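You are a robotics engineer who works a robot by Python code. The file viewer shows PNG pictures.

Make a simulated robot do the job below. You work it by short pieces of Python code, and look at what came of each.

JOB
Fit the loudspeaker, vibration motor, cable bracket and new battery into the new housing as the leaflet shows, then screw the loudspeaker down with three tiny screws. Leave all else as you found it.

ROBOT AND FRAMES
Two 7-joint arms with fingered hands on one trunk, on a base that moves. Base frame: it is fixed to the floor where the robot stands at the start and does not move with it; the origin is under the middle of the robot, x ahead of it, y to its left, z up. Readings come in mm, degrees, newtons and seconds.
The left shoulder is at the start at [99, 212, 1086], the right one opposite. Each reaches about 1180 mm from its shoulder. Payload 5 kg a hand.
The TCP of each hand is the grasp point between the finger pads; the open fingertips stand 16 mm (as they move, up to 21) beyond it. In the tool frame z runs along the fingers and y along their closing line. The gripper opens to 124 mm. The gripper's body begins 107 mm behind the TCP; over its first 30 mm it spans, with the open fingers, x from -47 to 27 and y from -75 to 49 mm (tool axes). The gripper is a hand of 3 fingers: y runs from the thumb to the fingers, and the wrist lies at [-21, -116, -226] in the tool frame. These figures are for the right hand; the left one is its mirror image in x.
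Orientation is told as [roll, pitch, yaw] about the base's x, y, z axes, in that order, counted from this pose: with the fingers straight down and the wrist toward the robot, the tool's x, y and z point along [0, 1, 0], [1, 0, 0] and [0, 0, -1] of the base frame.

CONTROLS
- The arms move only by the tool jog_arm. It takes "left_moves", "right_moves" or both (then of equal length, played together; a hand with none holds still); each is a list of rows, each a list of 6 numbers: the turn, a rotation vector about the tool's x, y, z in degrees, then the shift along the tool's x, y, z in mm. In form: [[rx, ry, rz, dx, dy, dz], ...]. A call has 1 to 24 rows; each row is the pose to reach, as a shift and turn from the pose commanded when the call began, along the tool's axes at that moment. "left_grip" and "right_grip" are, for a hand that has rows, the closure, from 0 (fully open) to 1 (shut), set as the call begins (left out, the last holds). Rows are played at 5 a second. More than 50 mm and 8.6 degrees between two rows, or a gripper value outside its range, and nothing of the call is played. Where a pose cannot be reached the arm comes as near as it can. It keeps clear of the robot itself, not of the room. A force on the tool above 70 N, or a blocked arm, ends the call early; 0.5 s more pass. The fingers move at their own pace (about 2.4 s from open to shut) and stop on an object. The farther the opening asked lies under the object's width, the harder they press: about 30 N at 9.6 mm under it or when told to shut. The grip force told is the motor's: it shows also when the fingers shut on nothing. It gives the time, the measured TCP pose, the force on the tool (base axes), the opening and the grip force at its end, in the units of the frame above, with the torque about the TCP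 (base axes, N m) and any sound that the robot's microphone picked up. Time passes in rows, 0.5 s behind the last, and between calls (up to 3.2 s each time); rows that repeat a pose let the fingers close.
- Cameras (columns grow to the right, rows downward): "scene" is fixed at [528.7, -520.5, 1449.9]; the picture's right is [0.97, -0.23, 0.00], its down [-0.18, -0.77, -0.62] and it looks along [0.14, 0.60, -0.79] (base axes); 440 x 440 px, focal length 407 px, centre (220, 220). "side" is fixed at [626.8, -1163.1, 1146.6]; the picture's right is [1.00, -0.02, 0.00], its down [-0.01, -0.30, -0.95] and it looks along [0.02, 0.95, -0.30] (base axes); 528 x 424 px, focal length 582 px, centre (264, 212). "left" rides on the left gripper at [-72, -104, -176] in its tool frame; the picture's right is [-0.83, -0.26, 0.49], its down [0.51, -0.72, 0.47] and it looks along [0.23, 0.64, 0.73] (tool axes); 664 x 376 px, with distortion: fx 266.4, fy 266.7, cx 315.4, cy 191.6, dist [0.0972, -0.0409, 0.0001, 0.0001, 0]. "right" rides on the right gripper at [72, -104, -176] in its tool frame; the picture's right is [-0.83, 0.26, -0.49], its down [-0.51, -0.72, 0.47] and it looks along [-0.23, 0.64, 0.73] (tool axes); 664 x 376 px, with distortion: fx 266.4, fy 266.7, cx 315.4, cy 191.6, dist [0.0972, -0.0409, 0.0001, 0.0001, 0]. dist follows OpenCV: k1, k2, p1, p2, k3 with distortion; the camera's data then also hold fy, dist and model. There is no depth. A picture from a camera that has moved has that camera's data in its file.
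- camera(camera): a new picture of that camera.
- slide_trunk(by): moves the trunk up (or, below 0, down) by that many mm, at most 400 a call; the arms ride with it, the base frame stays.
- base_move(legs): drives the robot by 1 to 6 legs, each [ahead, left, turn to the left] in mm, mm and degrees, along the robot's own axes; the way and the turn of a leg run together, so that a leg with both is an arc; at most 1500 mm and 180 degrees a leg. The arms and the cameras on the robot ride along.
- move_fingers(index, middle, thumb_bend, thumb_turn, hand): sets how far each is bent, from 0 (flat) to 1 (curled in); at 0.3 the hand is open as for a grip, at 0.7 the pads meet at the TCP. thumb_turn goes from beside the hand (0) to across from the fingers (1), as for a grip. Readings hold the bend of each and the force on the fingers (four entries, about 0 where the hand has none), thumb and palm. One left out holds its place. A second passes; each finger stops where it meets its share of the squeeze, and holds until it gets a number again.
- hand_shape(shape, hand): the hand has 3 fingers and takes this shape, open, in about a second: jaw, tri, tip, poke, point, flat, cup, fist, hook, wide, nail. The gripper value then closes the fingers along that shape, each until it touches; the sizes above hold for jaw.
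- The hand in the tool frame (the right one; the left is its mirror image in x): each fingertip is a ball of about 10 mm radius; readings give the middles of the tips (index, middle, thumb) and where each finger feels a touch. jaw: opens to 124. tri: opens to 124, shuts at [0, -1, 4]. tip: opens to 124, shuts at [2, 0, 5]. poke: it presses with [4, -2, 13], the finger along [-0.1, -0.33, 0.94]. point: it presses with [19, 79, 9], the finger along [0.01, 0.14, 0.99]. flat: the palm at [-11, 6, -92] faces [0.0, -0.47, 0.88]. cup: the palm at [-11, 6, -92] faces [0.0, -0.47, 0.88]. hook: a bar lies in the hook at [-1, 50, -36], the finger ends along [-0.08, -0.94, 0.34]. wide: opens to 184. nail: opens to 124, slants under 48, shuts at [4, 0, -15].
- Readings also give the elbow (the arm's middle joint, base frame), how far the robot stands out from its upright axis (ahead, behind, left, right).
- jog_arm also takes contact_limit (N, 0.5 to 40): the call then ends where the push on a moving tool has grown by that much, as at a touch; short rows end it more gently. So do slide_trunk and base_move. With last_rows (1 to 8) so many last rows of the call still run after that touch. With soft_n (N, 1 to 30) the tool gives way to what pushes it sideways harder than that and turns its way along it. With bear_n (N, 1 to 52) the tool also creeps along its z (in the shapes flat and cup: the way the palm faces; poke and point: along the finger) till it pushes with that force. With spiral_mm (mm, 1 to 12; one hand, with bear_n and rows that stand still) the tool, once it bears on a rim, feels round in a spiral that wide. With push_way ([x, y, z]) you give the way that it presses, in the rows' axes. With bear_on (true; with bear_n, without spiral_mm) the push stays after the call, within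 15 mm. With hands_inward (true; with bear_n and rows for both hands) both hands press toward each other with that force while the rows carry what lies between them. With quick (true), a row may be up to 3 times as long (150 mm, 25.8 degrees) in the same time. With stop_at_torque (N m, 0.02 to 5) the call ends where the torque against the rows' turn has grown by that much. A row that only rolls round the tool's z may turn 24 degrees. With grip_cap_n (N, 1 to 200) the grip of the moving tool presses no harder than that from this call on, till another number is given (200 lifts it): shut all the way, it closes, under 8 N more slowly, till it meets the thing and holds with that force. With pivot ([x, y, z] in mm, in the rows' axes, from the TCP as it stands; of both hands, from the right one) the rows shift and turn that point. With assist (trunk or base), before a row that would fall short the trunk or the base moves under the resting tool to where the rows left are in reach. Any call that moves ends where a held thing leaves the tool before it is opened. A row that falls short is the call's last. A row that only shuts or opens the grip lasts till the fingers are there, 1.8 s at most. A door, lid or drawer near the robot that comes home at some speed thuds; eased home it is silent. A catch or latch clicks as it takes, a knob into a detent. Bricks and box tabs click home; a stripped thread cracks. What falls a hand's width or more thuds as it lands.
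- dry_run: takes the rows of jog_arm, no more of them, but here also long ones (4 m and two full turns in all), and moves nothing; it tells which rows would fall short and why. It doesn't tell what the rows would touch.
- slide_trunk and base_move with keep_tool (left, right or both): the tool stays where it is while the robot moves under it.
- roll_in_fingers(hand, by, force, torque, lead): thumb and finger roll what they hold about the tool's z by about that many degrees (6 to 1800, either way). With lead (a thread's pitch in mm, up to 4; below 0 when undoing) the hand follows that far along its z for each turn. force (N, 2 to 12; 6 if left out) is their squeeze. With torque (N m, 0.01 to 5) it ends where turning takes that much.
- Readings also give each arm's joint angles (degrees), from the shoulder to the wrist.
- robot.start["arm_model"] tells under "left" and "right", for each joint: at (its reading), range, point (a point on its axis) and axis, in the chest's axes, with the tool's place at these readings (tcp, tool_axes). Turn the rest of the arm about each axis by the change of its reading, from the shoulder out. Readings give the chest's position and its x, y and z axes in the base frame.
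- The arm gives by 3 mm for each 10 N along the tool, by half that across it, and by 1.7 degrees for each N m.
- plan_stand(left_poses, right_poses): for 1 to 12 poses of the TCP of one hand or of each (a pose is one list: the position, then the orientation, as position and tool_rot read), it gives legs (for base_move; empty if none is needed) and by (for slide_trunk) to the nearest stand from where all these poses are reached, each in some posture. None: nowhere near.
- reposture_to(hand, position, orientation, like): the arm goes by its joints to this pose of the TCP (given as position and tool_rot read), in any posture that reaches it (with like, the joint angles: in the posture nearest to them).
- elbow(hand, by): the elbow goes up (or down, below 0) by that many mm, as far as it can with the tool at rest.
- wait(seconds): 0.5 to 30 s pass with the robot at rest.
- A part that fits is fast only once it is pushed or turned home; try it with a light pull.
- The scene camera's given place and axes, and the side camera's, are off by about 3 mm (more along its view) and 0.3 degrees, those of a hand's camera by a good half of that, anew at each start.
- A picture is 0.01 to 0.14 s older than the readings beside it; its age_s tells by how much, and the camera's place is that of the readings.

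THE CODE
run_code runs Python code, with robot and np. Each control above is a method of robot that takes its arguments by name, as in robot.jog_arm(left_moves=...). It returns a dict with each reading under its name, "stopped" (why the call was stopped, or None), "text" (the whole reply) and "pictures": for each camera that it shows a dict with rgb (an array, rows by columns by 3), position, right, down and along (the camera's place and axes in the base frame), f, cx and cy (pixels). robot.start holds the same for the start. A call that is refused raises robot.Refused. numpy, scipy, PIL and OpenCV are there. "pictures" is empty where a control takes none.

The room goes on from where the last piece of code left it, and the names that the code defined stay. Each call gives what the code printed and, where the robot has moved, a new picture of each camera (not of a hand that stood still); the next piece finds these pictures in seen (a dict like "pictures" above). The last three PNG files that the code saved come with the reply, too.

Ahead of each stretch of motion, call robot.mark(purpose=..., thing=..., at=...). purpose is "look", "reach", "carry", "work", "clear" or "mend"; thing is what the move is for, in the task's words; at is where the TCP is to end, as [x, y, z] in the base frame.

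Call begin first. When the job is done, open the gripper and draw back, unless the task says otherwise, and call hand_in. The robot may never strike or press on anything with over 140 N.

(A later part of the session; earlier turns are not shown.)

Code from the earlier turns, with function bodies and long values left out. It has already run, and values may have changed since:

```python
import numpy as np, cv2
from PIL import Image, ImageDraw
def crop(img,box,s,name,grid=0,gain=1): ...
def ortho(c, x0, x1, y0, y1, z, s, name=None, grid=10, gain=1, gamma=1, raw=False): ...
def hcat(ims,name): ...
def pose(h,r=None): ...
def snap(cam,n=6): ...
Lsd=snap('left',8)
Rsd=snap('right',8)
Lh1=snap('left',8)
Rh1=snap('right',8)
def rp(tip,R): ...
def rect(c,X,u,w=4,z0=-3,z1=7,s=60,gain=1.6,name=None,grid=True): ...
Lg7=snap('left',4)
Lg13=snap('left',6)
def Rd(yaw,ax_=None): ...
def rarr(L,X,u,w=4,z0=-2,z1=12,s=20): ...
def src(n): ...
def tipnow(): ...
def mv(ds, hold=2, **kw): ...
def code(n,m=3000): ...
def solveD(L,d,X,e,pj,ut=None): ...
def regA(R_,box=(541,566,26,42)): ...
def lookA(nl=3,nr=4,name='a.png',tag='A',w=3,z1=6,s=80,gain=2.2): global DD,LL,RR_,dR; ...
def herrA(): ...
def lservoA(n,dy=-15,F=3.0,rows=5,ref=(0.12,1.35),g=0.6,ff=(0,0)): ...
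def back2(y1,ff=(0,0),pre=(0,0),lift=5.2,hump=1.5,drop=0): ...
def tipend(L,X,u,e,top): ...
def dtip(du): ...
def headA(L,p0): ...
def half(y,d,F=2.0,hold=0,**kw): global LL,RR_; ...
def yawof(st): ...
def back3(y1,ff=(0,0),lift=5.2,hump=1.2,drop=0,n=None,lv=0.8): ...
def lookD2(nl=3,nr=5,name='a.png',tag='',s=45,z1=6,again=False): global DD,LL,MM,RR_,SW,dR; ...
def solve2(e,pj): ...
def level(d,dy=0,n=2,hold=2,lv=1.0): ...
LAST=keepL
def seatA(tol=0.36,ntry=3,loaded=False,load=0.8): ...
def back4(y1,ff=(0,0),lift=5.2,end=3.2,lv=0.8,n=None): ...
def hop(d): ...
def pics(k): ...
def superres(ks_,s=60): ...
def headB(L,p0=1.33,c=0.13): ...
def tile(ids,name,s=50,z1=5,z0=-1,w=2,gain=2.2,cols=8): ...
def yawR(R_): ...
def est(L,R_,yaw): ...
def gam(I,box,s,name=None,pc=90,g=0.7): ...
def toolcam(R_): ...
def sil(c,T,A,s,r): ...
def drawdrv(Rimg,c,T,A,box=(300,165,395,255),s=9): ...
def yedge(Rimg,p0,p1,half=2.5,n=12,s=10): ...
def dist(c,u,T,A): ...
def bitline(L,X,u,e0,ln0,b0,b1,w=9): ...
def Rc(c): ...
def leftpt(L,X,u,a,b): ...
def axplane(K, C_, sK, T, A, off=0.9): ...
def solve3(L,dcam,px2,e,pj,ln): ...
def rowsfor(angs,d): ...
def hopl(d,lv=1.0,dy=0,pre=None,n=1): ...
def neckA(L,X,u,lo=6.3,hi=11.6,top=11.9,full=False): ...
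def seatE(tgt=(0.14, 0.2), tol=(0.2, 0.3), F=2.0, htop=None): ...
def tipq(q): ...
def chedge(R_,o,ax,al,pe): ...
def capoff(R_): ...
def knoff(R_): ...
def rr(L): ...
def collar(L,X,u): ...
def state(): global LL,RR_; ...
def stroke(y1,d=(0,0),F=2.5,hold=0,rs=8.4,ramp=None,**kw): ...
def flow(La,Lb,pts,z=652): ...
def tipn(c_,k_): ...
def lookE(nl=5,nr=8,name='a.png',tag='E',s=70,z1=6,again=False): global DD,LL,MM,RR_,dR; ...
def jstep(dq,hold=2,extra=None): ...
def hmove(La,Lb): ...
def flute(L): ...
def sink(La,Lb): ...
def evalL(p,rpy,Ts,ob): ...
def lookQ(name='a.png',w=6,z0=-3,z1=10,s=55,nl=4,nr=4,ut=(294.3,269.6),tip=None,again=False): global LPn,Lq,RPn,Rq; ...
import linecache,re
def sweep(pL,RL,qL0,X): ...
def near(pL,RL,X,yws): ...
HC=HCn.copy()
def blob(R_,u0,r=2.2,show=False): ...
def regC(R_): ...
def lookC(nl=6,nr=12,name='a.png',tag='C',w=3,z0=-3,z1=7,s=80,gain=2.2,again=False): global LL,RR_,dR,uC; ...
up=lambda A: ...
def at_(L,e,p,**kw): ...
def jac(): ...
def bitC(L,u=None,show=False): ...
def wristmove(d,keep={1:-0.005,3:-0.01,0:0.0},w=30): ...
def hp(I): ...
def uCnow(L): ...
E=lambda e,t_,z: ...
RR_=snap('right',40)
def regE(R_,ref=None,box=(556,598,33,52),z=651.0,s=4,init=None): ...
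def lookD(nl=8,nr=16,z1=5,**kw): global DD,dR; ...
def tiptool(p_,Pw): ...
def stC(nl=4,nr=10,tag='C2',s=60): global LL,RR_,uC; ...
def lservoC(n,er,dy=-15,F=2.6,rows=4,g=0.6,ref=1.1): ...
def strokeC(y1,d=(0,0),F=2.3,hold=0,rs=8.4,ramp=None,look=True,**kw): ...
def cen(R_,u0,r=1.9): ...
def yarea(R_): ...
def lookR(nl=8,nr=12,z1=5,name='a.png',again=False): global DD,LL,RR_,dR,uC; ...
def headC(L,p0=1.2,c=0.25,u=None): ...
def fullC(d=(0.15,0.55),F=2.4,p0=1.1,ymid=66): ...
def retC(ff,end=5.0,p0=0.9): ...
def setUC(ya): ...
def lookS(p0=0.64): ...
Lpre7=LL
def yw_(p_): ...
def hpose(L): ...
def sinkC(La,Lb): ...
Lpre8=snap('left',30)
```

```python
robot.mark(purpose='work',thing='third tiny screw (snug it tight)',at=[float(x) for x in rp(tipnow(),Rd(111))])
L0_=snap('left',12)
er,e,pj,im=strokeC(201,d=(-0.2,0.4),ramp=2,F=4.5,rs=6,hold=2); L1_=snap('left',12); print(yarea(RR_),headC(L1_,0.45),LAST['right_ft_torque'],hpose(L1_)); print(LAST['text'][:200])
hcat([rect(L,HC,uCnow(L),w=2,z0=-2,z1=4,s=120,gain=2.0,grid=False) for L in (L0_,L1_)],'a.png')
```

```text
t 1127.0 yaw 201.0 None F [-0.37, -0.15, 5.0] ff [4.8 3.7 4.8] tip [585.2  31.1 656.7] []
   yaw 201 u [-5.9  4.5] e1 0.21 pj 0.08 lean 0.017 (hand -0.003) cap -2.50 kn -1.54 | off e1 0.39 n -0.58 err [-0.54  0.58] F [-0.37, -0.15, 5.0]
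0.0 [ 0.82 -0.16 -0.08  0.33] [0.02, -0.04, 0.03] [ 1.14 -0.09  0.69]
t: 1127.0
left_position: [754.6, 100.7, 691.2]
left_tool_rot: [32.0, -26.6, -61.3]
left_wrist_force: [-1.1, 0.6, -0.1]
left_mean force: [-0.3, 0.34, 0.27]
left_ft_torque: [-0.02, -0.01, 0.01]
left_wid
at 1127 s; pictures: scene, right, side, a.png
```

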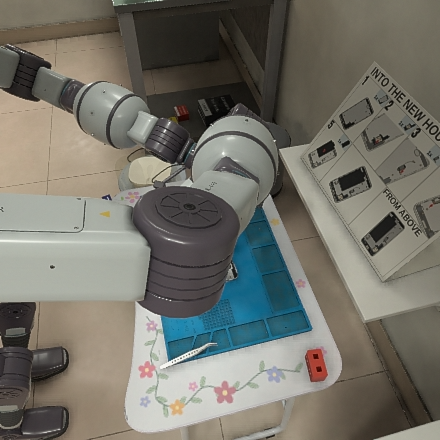

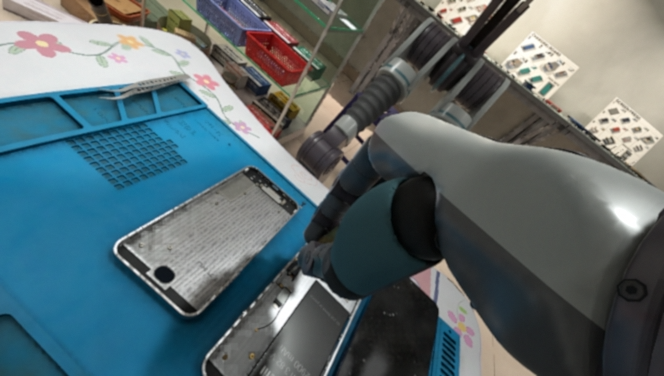

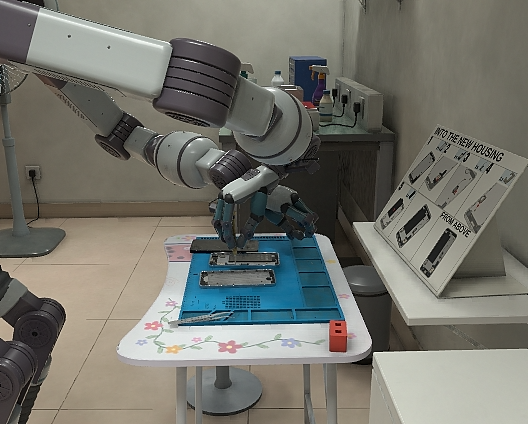

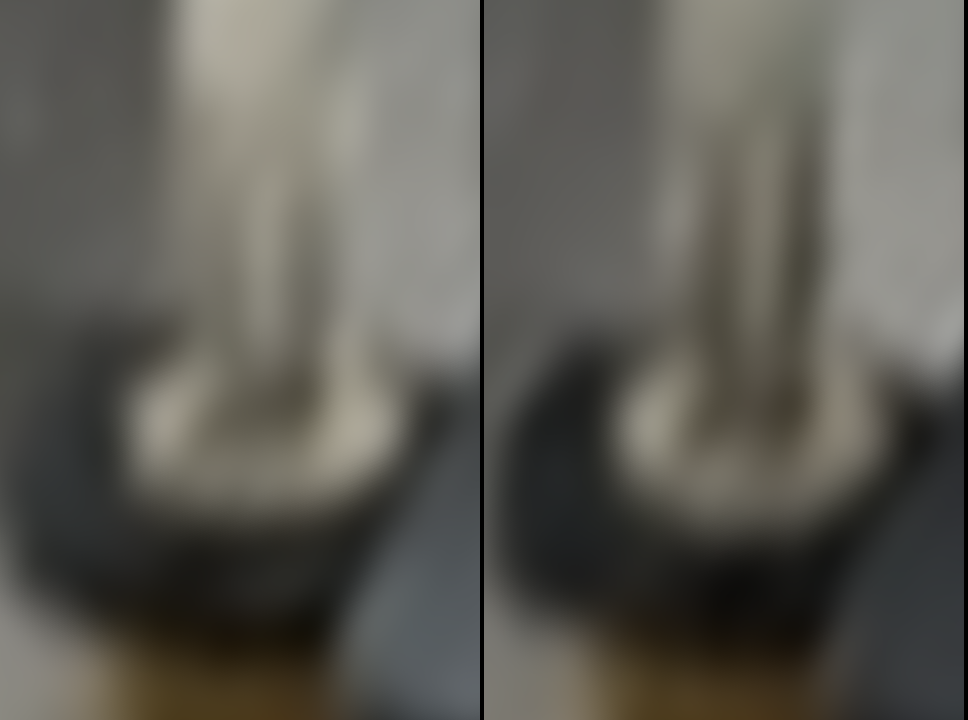

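```python
er,e,pj,im=strokeC(111,d=(0.2,0),ramp=2,F=4.5,rs=8.2,hold=1); L2_=snap('left',12); print(yarea(RR_),headC(L2_,0.42),LAST['right_ft_torque'],hpose(L2_),[l for l in LAST['text'].split('\n') if 'ound' in l])
robot.mark(purpose='clear',thing='screwdriver off the third screw',at=[float(x) for x in pose('right')[0]+[0,0,9]])
r=mv([(0,0,2.5),(0,0,5.5),(0,0,9)],hold=1); L3_=snap('left',30); print(headC(L3_,0.45))
hcat([rect(L,HC,uCnow(L),w=2,z0=-2,z1=3,s=100,gain=2.0,grid=False) for L in (Lpre8,L2_,L3_)],'a.png')
def topv(L,X,u,c,p,s=120):
    I,a,b=rarr(L,X,u,w=3,z0=-2,z1=3,s=20); g=I[...,0]; x=np.linspace(-1.4,1.4,336); Xg,Yg=np.meshgrid(x,-x)
    V=cv2.remap(g,((Xg+c+3)*20-.5).astype(np.float32),((3-(p+0.587*Yg))*20-.5).astype(np.float32),cv2.INTER_CUBIC); m=np.hypot(Xg,Yg); lo,hi=np.percentile(V[m<0.9],[1,99])
    k=(m>0.35)&(m<0.8); th=np.arctan2(Xg,Yg); z=-(V[k]-V[k].mean())*np.exp(4j*th[k]); print('phase %.0f amp %.2f'%((np.degrees(np.angle(z.mean()))/4)%90,abs(z.mean())/V[k].mean()),end=' | ')
    return Image.fromarray((255*np.clip((V-lo)/(hi-lo),0,1)).astype(np.uint8)).convert('RGB')
hcat([topv(L,HC,uCnow(L),0.24,p) for L,p in ((Lpre7,0.68),(Lpre8,0.58),(L3_,0.56))],'b.png')
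```

```text
t 1129.9 yaw 110.9 None F [0.2, 0.6, 4.0] ff [5.1 5.2 4.8] tip [585.2  31.4 655.8] []
   yaw 111 u [-5.4  4.4] e1 0.18 pj 0.08 lean -0.041 (hand -0.001) cap 2.00 kn -1.94 | off e1 -1.95 n 2.20 err [-0.02  5.29] F None
0.0 [ 0.85 -0.01  0.02  0.42] [0.0, 0.01, 0.0] [ 1.11 -0.11  0.77] []
t 1131.1 None F [0.5, 0.4, -0.4] ff [5.1 4.8 4.4] tip [584.7  31.6 664. ] []
[0.88 0.1  0.05 0.49]
phase 25 amp 0.03 | phase 58 amp 0.04 | phase 61 amp 0.03 |
at 1131 s; pictures: scene, right, side, a.png, b.png
```

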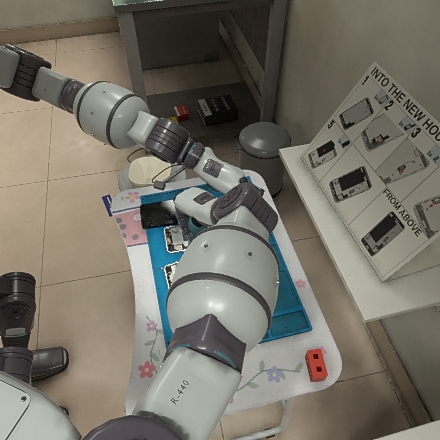

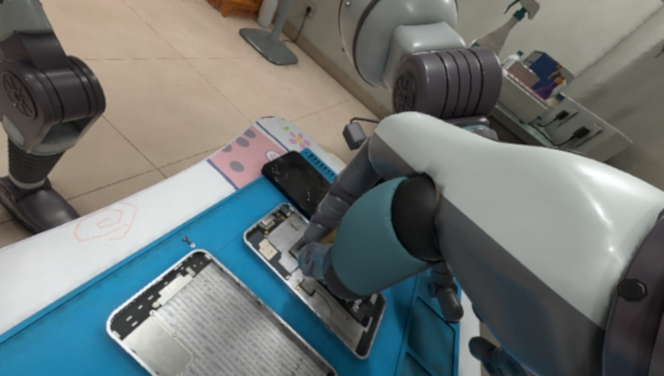

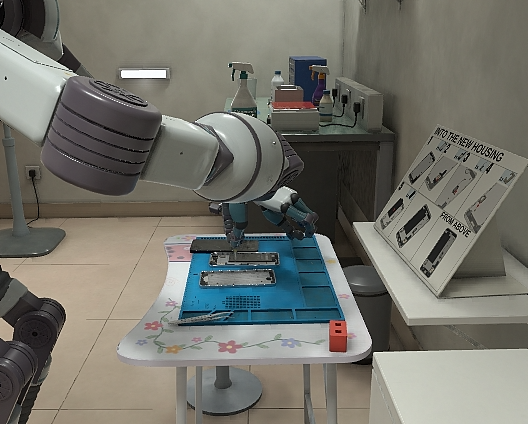

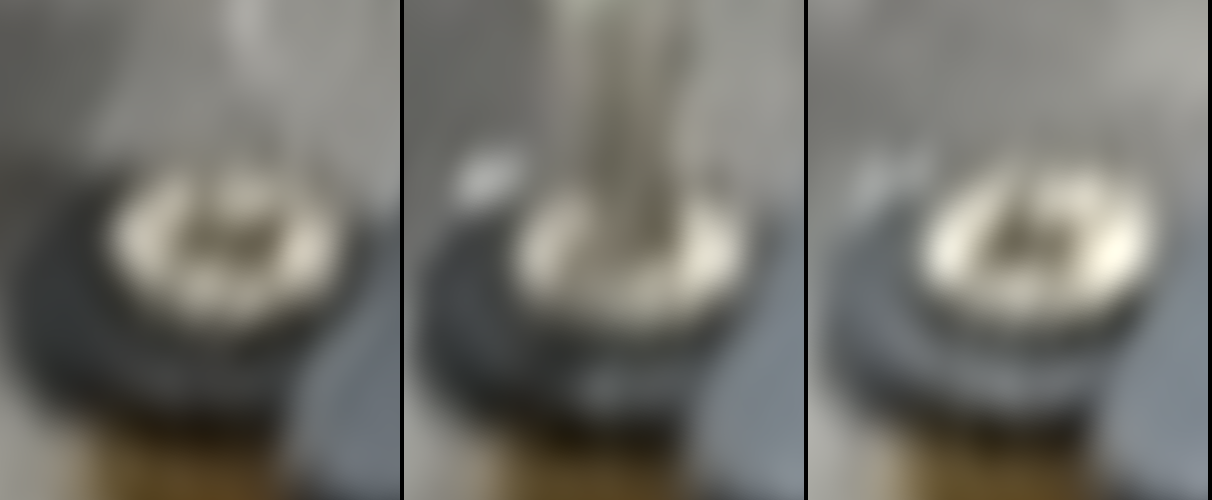

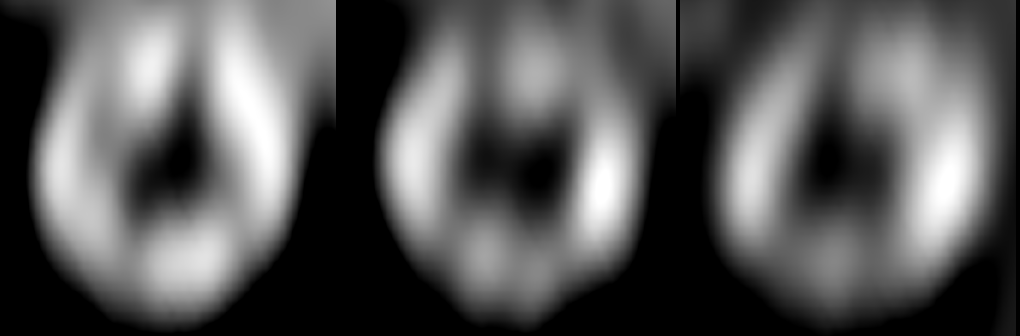

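```python
hits=[]
for n in range(0,430):
    txt=''.join(linecache.cache['code%d'%n][2])
    for m in re.finditer(r"robot\.mark\(purpose='(\w+)',thing='([^']*)'",txt):
        if 'driver' in m.group(2): hits.append((n,m.group(1),m.group(2)))
print(hits)
```

```text
[(81, 'reach', 'screwdriver'), (89, 'reach', 'screwdriver'), (90, 'reach', 'screwdriver'), (91, 'mend', 'screwdriver'), (96, 'reach', 'screwdriver'), (97, 'reach', 'screwdriver'), (98, 'carry', 'screwdriver'), (99, 'carry', 'screwdriver'), (104, 'carry', 'screwdriver'), (107, 'reach', 'screwdriver'), (109, 'reach', 'screwdriver'), (110, 'clear', 'screwdriver'), (192, 'mend', 'fallen screwdriver'), (194, 'mend', 'fallen screwdriver'), (198, 'mend', 'screwdriver, from the left hand to the right'), (215, 'clear', 'screwdriver (left hand lets go)'), (224, 'mend', 'screwdriver grip (slide down to the knurl)'), (251, 'mend', 'screwdriver grip')]
at 1131 s; pictures: none, as the robot has not moved
```

```python
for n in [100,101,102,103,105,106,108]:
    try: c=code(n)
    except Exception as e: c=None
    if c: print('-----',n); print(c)
import inspect
print({k:LAST[k] for k in LAST if k.startswith('left') and 'pictures' not in k})
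print({k:LAST[k] for k in LAST if k.startswith('right') and 'pictures' not in k})
Sc=snap('scene',8); Sd=snap('side',8); Lc=snap('left',8); Rc=snap('right',8)
crop(Sc['rgb'],(100,120,340,320),5,'a.png',20,1.2)
hcat([crop(Lc['rgb'],(400,0,664,200),4,None,20,1.3),crop(Rc['rgb'],(220,180,380,340),5,None,20,1.3)],'b.png')
crop(Sd['rgb'],(100,100,400,380),4,'c.png',20,1.2)
```

```text
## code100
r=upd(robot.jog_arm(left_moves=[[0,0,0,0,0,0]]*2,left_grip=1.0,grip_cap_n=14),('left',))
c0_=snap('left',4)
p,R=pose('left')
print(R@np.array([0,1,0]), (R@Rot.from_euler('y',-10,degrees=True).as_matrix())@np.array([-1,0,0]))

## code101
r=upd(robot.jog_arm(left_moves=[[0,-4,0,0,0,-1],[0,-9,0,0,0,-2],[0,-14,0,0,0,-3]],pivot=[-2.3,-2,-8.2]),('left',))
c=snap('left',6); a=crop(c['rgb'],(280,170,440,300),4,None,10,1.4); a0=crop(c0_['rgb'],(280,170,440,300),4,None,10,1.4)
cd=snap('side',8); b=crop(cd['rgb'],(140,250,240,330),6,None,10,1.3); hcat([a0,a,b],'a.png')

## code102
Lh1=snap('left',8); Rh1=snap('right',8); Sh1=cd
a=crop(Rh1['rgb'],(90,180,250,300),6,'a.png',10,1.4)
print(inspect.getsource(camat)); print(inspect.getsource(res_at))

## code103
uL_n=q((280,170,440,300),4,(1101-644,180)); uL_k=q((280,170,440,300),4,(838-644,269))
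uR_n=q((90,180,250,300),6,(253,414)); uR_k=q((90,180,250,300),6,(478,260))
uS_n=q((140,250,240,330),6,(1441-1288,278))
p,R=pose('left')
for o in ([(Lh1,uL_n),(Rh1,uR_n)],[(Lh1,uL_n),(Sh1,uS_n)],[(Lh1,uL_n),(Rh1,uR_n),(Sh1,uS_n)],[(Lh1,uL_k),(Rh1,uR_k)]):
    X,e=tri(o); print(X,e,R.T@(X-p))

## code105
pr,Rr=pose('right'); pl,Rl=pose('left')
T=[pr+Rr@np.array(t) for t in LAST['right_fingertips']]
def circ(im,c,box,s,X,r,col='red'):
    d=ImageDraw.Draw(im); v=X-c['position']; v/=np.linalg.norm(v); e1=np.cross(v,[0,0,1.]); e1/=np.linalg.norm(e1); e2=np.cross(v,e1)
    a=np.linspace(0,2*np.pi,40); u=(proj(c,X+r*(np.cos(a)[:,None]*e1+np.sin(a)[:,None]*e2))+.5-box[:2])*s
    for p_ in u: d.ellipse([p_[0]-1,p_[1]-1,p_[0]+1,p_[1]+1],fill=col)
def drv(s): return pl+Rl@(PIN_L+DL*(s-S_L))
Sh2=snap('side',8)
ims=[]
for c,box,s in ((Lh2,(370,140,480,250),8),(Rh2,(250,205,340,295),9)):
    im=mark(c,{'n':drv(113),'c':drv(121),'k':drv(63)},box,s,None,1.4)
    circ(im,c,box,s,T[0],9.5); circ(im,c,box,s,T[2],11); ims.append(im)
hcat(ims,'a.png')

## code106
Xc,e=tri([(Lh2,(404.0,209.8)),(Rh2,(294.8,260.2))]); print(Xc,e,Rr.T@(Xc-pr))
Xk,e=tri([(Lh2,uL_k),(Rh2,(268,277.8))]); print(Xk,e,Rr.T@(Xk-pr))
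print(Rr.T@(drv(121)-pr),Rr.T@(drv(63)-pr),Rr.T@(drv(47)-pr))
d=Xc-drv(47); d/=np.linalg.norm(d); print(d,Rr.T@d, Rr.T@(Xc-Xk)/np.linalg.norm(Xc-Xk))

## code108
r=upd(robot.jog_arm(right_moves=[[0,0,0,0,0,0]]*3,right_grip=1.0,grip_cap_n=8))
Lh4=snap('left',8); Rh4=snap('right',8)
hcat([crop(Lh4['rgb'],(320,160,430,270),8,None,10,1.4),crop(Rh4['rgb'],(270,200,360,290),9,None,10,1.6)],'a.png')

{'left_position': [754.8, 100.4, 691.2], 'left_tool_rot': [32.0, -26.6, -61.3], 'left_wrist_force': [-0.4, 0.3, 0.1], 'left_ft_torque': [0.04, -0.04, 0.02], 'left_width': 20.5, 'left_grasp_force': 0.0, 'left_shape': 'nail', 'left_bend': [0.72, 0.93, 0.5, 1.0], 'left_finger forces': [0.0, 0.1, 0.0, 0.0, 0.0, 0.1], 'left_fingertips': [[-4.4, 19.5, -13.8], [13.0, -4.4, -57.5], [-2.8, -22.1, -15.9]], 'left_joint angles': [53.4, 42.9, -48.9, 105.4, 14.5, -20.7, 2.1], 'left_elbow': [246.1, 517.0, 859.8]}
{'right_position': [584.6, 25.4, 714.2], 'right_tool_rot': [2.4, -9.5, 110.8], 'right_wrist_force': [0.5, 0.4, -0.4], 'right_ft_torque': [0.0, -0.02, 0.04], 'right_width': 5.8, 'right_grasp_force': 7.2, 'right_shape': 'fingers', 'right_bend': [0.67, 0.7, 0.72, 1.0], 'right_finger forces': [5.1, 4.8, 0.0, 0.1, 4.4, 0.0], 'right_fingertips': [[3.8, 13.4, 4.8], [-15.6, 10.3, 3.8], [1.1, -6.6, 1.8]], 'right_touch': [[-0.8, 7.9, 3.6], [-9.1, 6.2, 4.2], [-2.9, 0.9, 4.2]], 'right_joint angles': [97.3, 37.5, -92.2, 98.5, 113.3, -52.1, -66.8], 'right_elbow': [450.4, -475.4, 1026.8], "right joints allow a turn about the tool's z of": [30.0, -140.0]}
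at 1131 s; pictures: a.png, b.png, c.png
```

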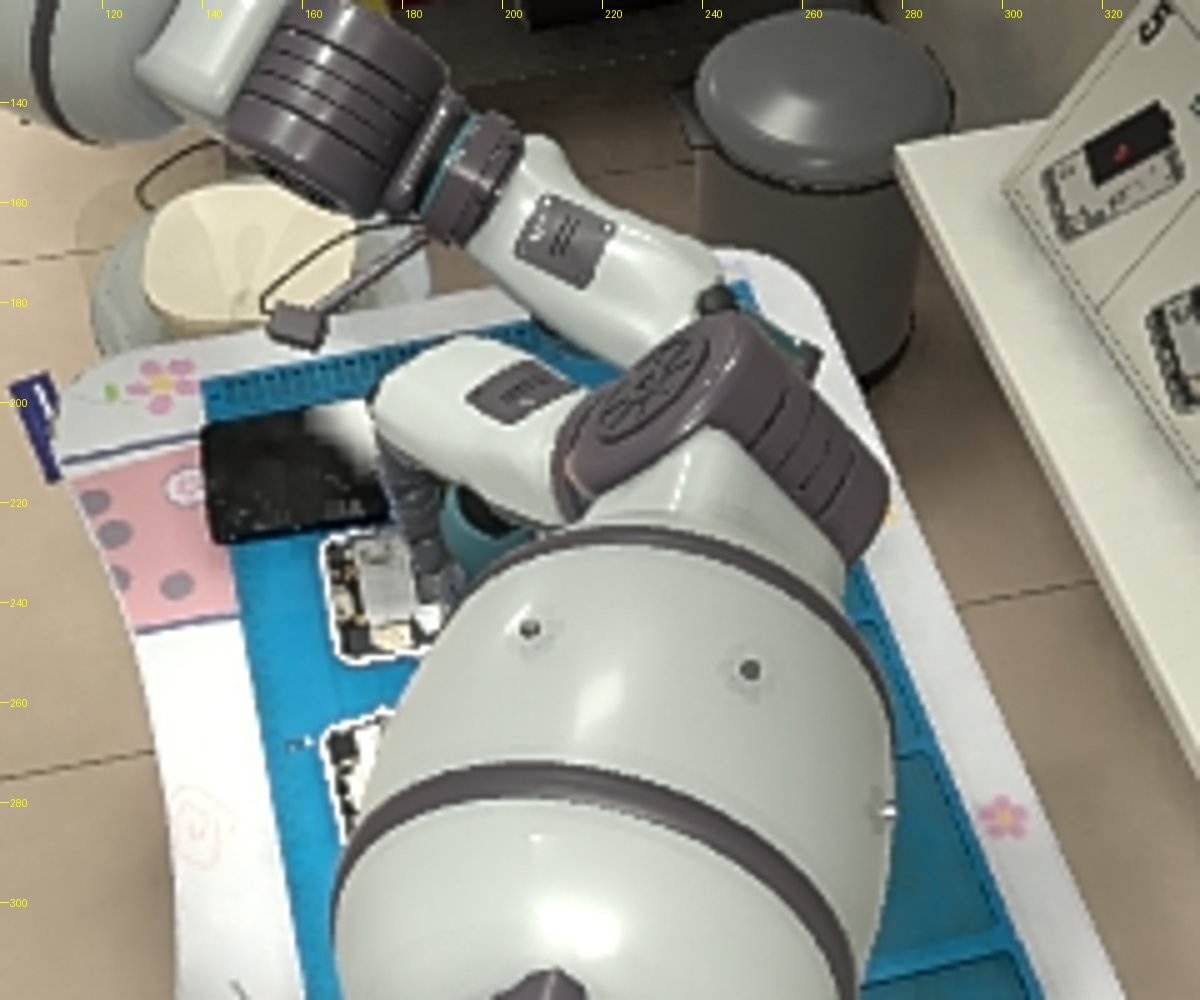

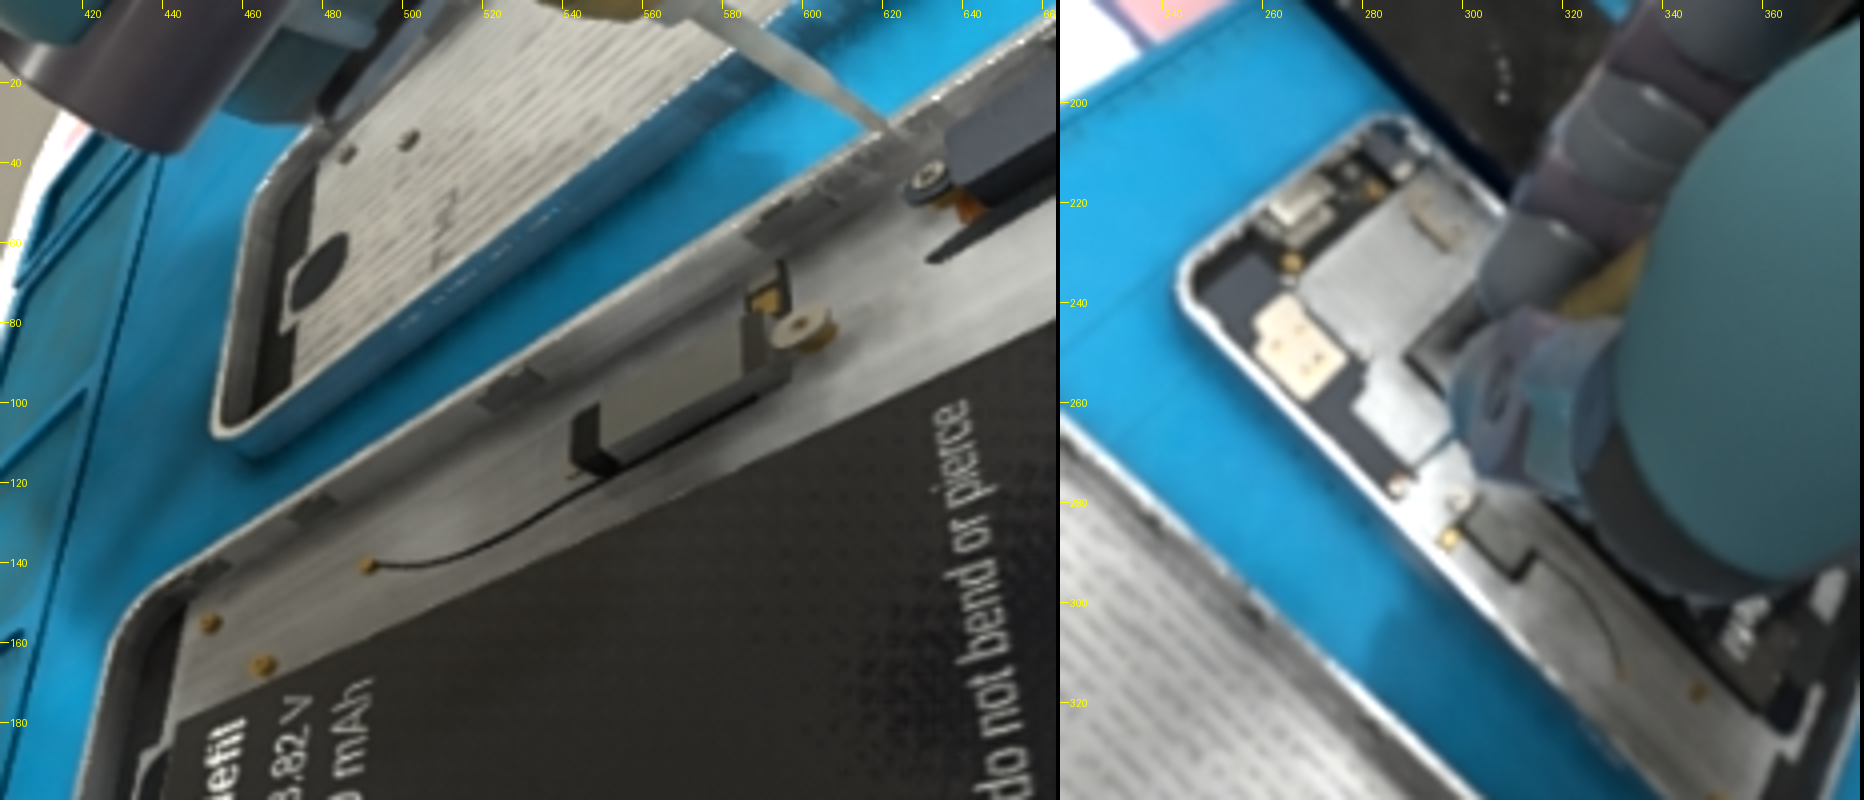

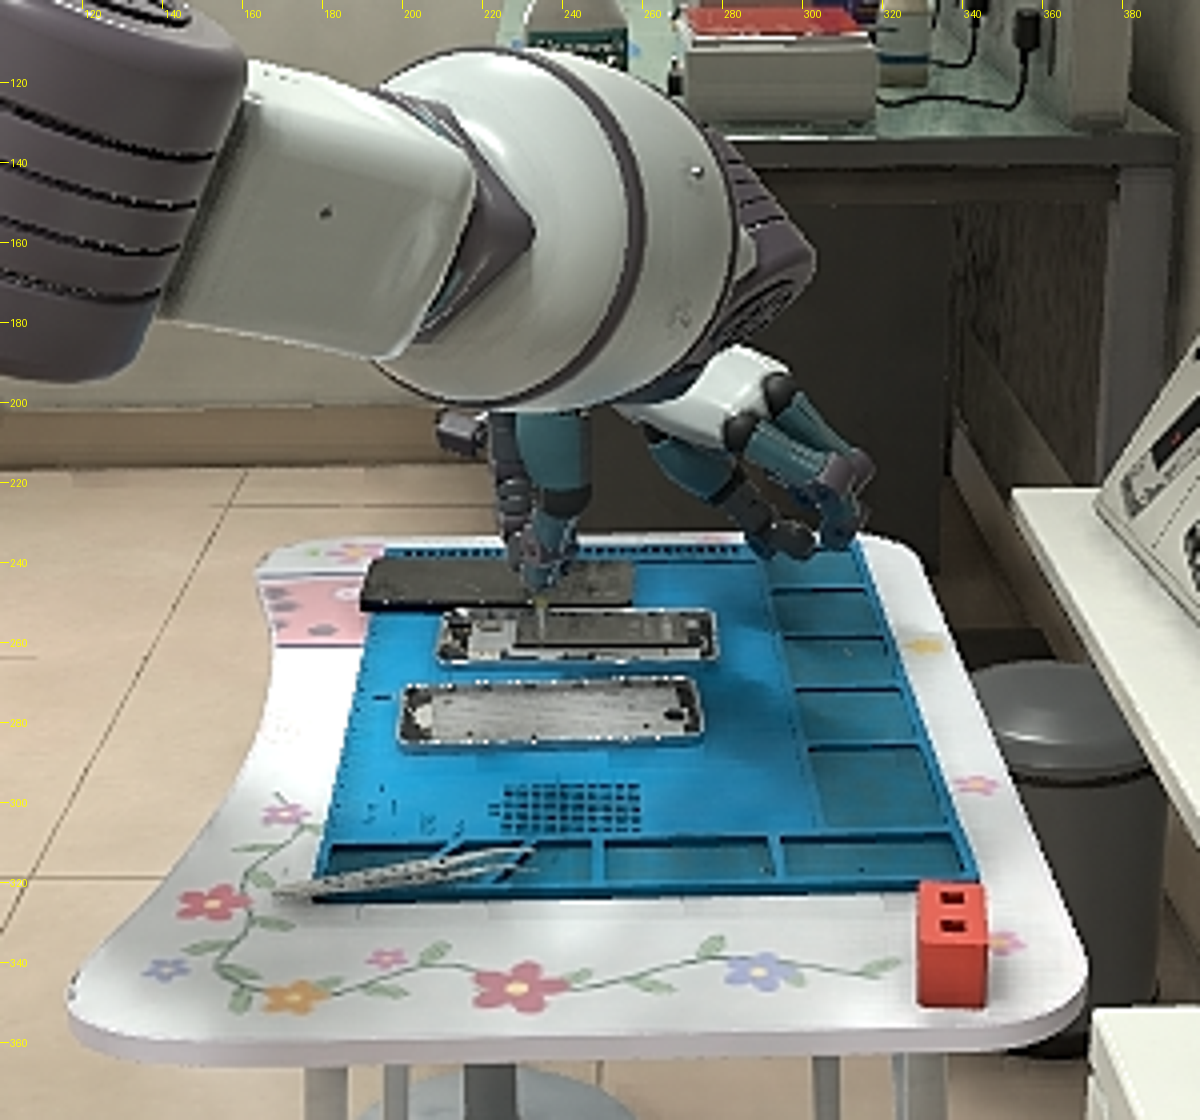

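```python
a=ortho(Lsd,420,590,-240,-60,652,5,None,10,1.2); b=ortho(Rsd,420,590,-240,-60,652,5,None,10,1.2)
hcat([a,b],'a.png')
st=robot.start['pictures']
hcat([crop(st['side']['rgb'],(130,230,290,350),6,None,10,1.2),crop(Sd['rgb'],(130,230,290,350),6,None,10,1.2)],'b.png')
hcat([crop(Lh1['rgb'],(280,150,480,300),5,None,10,1.4),crop(Lg7['rgb'],(200,205,400,355),5,None,10,1.4)],'c.png')
print(Lg7.keys())
```

```text
dict_keys(['position', 'right', 'down', 'along', 'f', 'cx', 'cy', 'fy', 'dist', 'model', 'age_s', 'rgb', 'cam', 'st'])
at 1131 s; pictures: a.png, b.png
```

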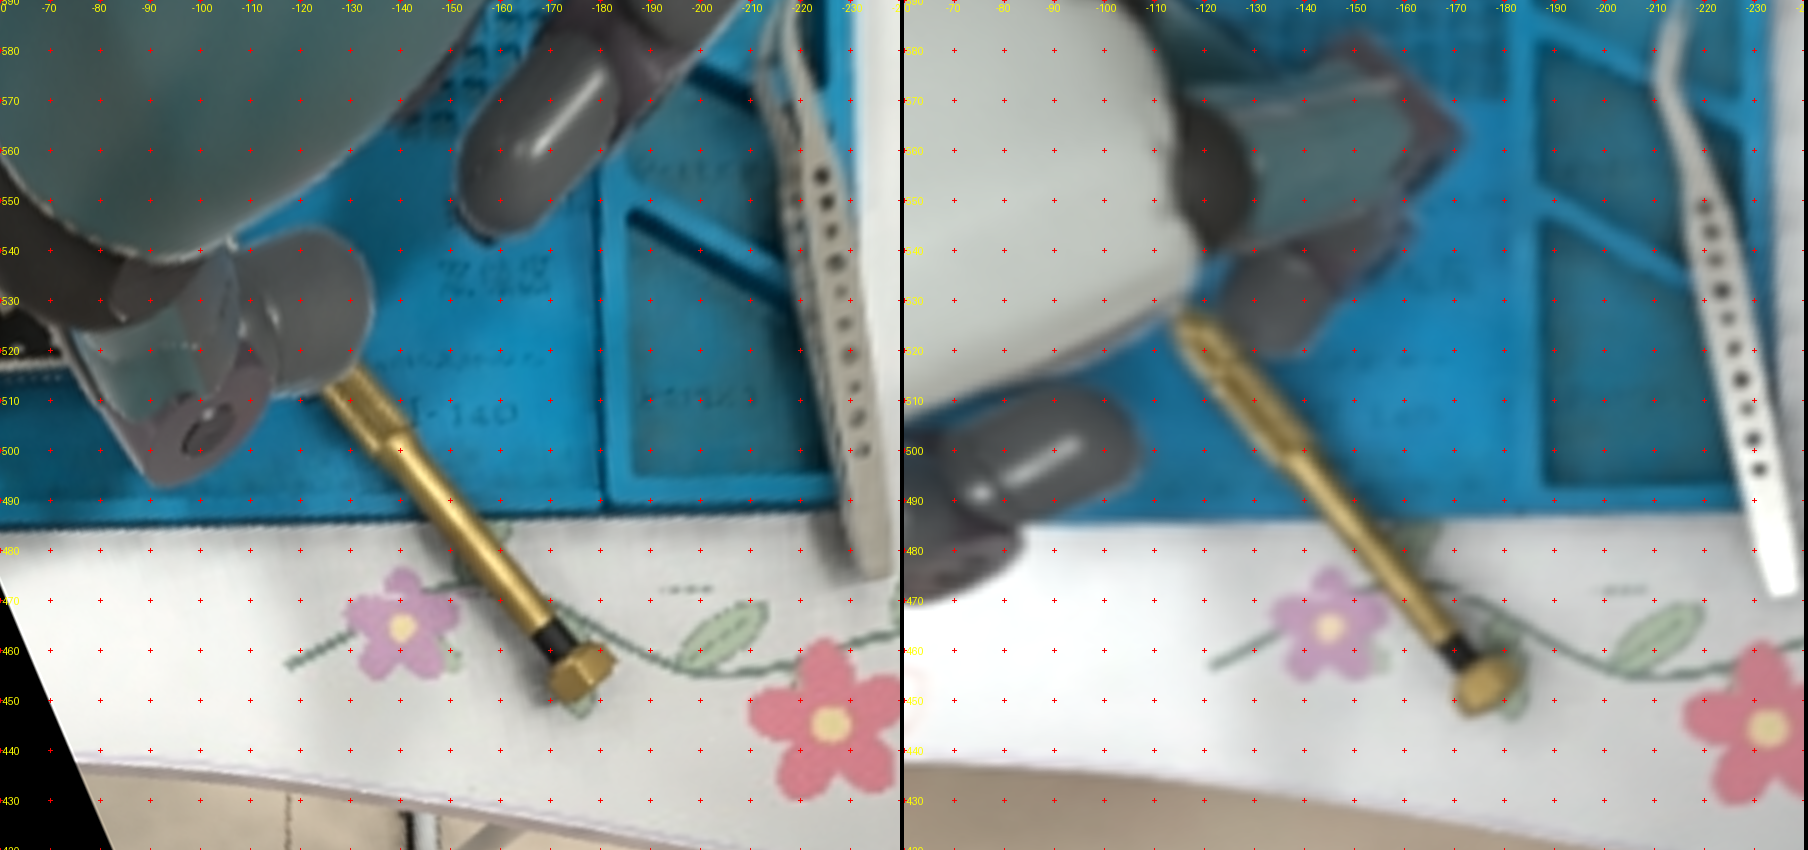

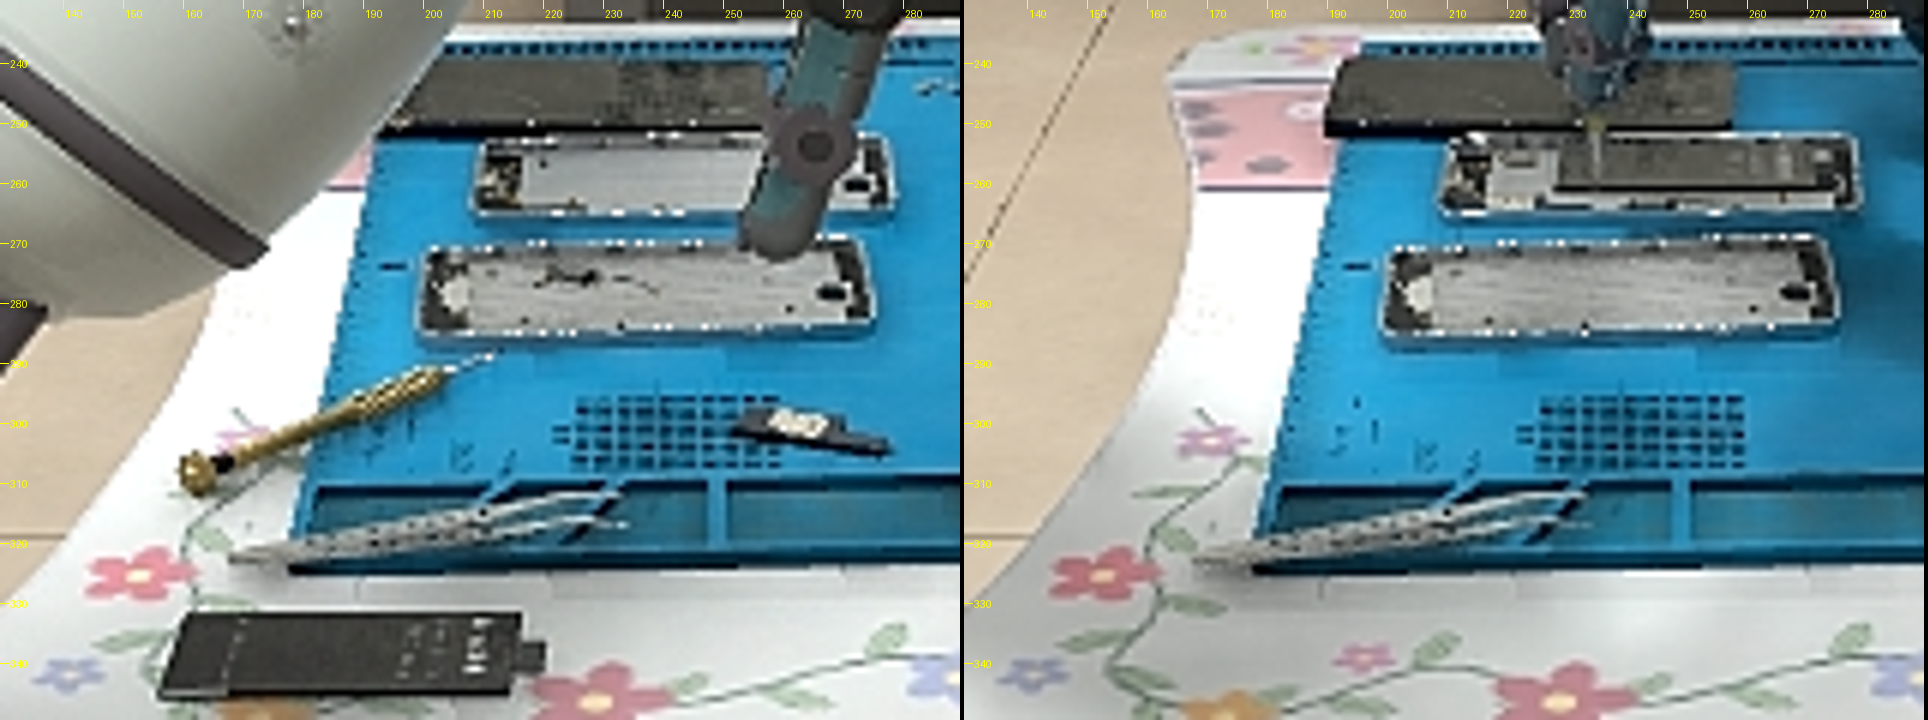

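```python
for nm in ['c0_','Lh1','Lh2','Lh4','Lh5','Lg7','Lg11']:
    s=globals()[nm]['st']; print(nm,{k[5:]:s[k] for k in s if k.startswith('left') and k[5:] in ('position','tool_rot','width','grasp_force','fingertips','touch','finger forces','wrist_force','bend')})
hcat([crop(Lh1['rgb'],(280,150,480,300),5,None,10,1.4),crop(Lg7['rgb'],(200,205,400,355),5,None,10,1.4)],'a.png')
hcat([crop(Rh1['rgb'],(90,180,250,300),6,None,10,1.4),crop(Lg13['rgb'],(260,200,400,320),6,None,10,1.5)],'b.png')
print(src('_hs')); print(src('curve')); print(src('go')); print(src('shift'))
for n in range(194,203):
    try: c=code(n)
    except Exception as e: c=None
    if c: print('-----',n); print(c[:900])
```

```text
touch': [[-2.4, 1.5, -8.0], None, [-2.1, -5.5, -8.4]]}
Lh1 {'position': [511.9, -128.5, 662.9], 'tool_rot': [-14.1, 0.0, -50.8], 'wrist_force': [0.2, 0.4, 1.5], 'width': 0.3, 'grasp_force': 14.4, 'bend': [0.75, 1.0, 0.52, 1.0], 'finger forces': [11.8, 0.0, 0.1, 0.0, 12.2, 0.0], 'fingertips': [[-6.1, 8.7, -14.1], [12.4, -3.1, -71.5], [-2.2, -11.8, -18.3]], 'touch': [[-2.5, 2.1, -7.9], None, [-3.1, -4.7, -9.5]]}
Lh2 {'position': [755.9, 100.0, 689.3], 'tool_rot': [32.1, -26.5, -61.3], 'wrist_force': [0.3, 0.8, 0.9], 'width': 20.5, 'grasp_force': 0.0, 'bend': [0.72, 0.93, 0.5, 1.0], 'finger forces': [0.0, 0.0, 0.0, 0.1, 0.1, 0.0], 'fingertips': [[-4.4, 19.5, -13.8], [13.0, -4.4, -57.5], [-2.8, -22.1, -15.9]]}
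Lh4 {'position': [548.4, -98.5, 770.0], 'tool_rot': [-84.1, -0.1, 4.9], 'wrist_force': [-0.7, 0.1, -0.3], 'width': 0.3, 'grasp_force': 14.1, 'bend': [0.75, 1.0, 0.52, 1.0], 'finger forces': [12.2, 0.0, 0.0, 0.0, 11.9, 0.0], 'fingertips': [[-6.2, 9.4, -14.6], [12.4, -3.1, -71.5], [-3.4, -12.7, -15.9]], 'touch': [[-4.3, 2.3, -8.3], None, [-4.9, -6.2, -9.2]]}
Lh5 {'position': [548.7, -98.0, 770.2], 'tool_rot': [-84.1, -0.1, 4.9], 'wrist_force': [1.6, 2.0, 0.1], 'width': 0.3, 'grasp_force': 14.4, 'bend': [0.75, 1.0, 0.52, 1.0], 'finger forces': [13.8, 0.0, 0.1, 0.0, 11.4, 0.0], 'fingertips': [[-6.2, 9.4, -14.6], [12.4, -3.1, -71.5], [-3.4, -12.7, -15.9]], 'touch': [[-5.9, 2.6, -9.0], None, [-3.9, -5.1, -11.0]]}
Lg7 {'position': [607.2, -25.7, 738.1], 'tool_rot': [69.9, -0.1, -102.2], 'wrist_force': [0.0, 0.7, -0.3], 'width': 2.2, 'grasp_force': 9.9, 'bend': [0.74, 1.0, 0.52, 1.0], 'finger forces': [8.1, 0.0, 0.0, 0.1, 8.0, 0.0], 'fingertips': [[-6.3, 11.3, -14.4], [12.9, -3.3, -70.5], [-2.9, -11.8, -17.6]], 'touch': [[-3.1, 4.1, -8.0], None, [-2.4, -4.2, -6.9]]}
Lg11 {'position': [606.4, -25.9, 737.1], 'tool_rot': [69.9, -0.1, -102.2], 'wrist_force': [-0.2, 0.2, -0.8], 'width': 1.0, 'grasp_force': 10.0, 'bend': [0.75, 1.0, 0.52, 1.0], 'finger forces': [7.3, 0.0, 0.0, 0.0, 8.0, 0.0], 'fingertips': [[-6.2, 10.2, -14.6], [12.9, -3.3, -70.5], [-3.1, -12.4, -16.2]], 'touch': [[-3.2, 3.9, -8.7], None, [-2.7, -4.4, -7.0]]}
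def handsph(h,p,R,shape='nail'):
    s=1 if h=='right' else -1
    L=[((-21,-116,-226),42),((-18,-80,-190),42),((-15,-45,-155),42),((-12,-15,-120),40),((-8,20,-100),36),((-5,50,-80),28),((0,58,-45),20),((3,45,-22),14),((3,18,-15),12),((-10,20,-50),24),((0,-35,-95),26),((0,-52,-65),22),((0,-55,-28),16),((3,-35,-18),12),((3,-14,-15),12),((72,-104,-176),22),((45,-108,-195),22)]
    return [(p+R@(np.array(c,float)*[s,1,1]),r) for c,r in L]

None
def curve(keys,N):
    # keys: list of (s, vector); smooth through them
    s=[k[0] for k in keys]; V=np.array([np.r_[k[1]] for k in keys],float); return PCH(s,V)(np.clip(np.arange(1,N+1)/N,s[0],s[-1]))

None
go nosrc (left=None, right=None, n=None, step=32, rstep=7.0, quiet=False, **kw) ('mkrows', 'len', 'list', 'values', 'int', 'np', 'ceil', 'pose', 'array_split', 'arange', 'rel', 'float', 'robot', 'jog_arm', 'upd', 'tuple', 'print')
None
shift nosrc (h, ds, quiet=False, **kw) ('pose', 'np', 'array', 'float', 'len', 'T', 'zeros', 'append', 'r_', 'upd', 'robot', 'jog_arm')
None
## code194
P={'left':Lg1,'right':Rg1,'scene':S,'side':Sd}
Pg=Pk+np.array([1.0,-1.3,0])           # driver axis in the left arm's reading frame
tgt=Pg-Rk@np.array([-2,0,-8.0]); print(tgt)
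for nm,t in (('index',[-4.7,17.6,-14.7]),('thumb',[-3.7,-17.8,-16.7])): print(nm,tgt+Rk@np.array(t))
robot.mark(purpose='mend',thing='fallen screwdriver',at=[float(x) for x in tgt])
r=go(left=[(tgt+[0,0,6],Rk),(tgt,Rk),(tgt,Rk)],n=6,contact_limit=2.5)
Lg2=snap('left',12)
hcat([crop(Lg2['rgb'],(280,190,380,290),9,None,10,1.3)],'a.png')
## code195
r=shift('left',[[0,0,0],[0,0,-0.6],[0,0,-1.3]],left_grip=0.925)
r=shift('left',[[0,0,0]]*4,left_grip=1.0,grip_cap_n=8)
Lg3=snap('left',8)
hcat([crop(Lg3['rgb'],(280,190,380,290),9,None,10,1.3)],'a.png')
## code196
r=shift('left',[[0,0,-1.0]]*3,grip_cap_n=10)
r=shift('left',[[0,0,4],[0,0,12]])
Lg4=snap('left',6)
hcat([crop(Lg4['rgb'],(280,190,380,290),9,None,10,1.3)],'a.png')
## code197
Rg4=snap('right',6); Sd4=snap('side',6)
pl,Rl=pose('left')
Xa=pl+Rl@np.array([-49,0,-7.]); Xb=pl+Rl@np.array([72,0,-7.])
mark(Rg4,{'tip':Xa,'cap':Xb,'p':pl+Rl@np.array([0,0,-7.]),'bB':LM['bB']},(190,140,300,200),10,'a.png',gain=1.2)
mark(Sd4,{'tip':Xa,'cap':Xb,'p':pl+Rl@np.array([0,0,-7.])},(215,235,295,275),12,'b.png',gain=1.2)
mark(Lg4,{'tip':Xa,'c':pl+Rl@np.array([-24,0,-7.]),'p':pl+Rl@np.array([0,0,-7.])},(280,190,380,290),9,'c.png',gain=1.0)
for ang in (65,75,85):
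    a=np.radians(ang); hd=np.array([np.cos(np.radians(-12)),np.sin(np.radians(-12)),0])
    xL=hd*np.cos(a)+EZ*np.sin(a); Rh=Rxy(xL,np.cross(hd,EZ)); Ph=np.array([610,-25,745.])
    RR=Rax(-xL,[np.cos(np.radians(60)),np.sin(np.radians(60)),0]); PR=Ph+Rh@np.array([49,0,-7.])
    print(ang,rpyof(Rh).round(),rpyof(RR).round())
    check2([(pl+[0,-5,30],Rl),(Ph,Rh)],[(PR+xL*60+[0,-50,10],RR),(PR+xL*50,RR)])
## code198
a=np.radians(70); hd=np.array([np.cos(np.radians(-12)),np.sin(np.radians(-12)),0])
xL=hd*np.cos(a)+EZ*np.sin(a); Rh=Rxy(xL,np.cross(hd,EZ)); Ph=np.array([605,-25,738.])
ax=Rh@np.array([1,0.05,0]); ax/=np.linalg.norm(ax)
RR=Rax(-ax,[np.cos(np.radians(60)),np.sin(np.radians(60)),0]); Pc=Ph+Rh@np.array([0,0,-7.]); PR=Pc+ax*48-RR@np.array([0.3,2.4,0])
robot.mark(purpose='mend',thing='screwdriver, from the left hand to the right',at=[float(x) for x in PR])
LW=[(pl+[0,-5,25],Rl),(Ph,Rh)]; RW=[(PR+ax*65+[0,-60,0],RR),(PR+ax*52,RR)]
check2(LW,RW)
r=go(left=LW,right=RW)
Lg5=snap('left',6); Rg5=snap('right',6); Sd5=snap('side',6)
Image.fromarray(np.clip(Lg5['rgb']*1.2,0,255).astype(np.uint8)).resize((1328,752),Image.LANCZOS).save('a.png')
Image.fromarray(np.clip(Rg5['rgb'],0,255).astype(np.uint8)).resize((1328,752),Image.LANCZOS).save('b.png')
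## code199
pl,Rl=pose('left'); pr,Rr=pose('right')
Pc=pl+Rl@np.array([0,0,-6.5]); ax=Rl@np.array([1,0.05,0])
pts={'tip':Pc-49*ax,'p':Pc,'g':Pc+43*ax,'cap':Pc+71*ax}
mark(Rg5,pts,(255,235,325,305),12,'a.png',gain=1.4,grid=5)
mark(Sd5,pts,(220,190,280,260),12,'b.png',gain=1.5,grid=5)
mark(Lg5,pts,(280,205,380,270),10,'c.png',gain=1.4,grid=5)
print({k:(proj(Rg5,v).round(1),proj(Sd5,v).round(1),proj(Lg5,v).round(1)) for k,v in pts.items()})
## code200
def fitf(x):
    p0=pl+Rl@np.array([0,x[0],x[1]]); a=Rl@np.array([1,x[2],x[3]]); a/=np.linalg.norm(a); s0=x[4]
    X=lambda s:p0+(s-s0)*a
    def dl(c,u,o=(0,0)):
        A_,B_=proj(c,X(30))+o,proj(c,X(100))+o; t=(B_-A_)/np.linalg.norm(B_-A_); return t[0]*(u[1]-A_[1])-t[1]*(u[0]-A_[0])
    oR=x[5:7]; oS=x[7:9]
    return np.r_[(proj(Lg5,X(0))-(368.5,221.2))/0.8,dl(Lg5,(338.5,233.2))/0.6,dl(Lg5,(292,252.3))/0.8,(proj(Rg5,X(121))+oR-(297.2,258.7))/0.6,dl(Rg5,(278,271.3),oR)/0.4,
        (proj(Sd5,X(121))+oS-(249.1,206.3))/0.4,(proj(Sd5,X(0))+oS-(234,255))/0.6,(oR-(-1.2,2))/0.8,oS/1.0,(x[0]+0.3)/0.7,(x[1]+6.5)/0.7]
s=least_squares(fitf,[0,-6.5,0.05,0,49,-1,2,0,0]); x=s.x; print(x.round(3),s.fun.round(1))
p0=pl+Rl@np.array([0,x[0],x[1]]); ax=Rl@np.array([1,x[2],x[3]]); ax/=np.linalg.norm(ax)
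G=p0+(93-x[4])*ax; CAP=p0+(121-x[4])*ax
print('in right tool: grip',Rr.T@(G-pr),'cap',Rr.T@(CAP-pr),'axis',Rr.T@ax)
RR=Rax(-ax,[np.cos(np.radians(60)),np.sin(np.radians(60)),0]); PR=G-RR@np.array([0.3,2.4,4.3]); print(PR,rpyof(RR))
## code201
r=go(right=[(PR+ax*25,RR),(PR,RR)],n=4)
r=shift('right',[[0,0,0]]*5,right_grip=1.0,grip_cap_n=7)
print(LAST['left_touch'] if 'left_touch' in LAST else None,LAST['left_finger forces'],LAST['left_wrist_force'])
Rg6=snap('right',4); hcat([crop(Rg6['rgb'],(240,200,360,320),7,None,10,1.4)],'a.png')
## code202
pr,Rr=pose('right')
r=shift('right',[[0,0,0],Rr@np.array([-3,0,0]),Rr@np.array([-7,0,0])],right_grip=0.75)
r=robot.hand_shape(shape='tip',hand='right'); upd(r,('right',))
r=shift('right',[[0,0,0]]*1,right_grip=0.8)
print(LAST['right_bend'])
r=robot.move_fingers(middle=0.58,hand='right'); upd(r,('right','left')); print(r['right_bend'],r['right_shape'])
at 1131 s; pictures: b.png
```

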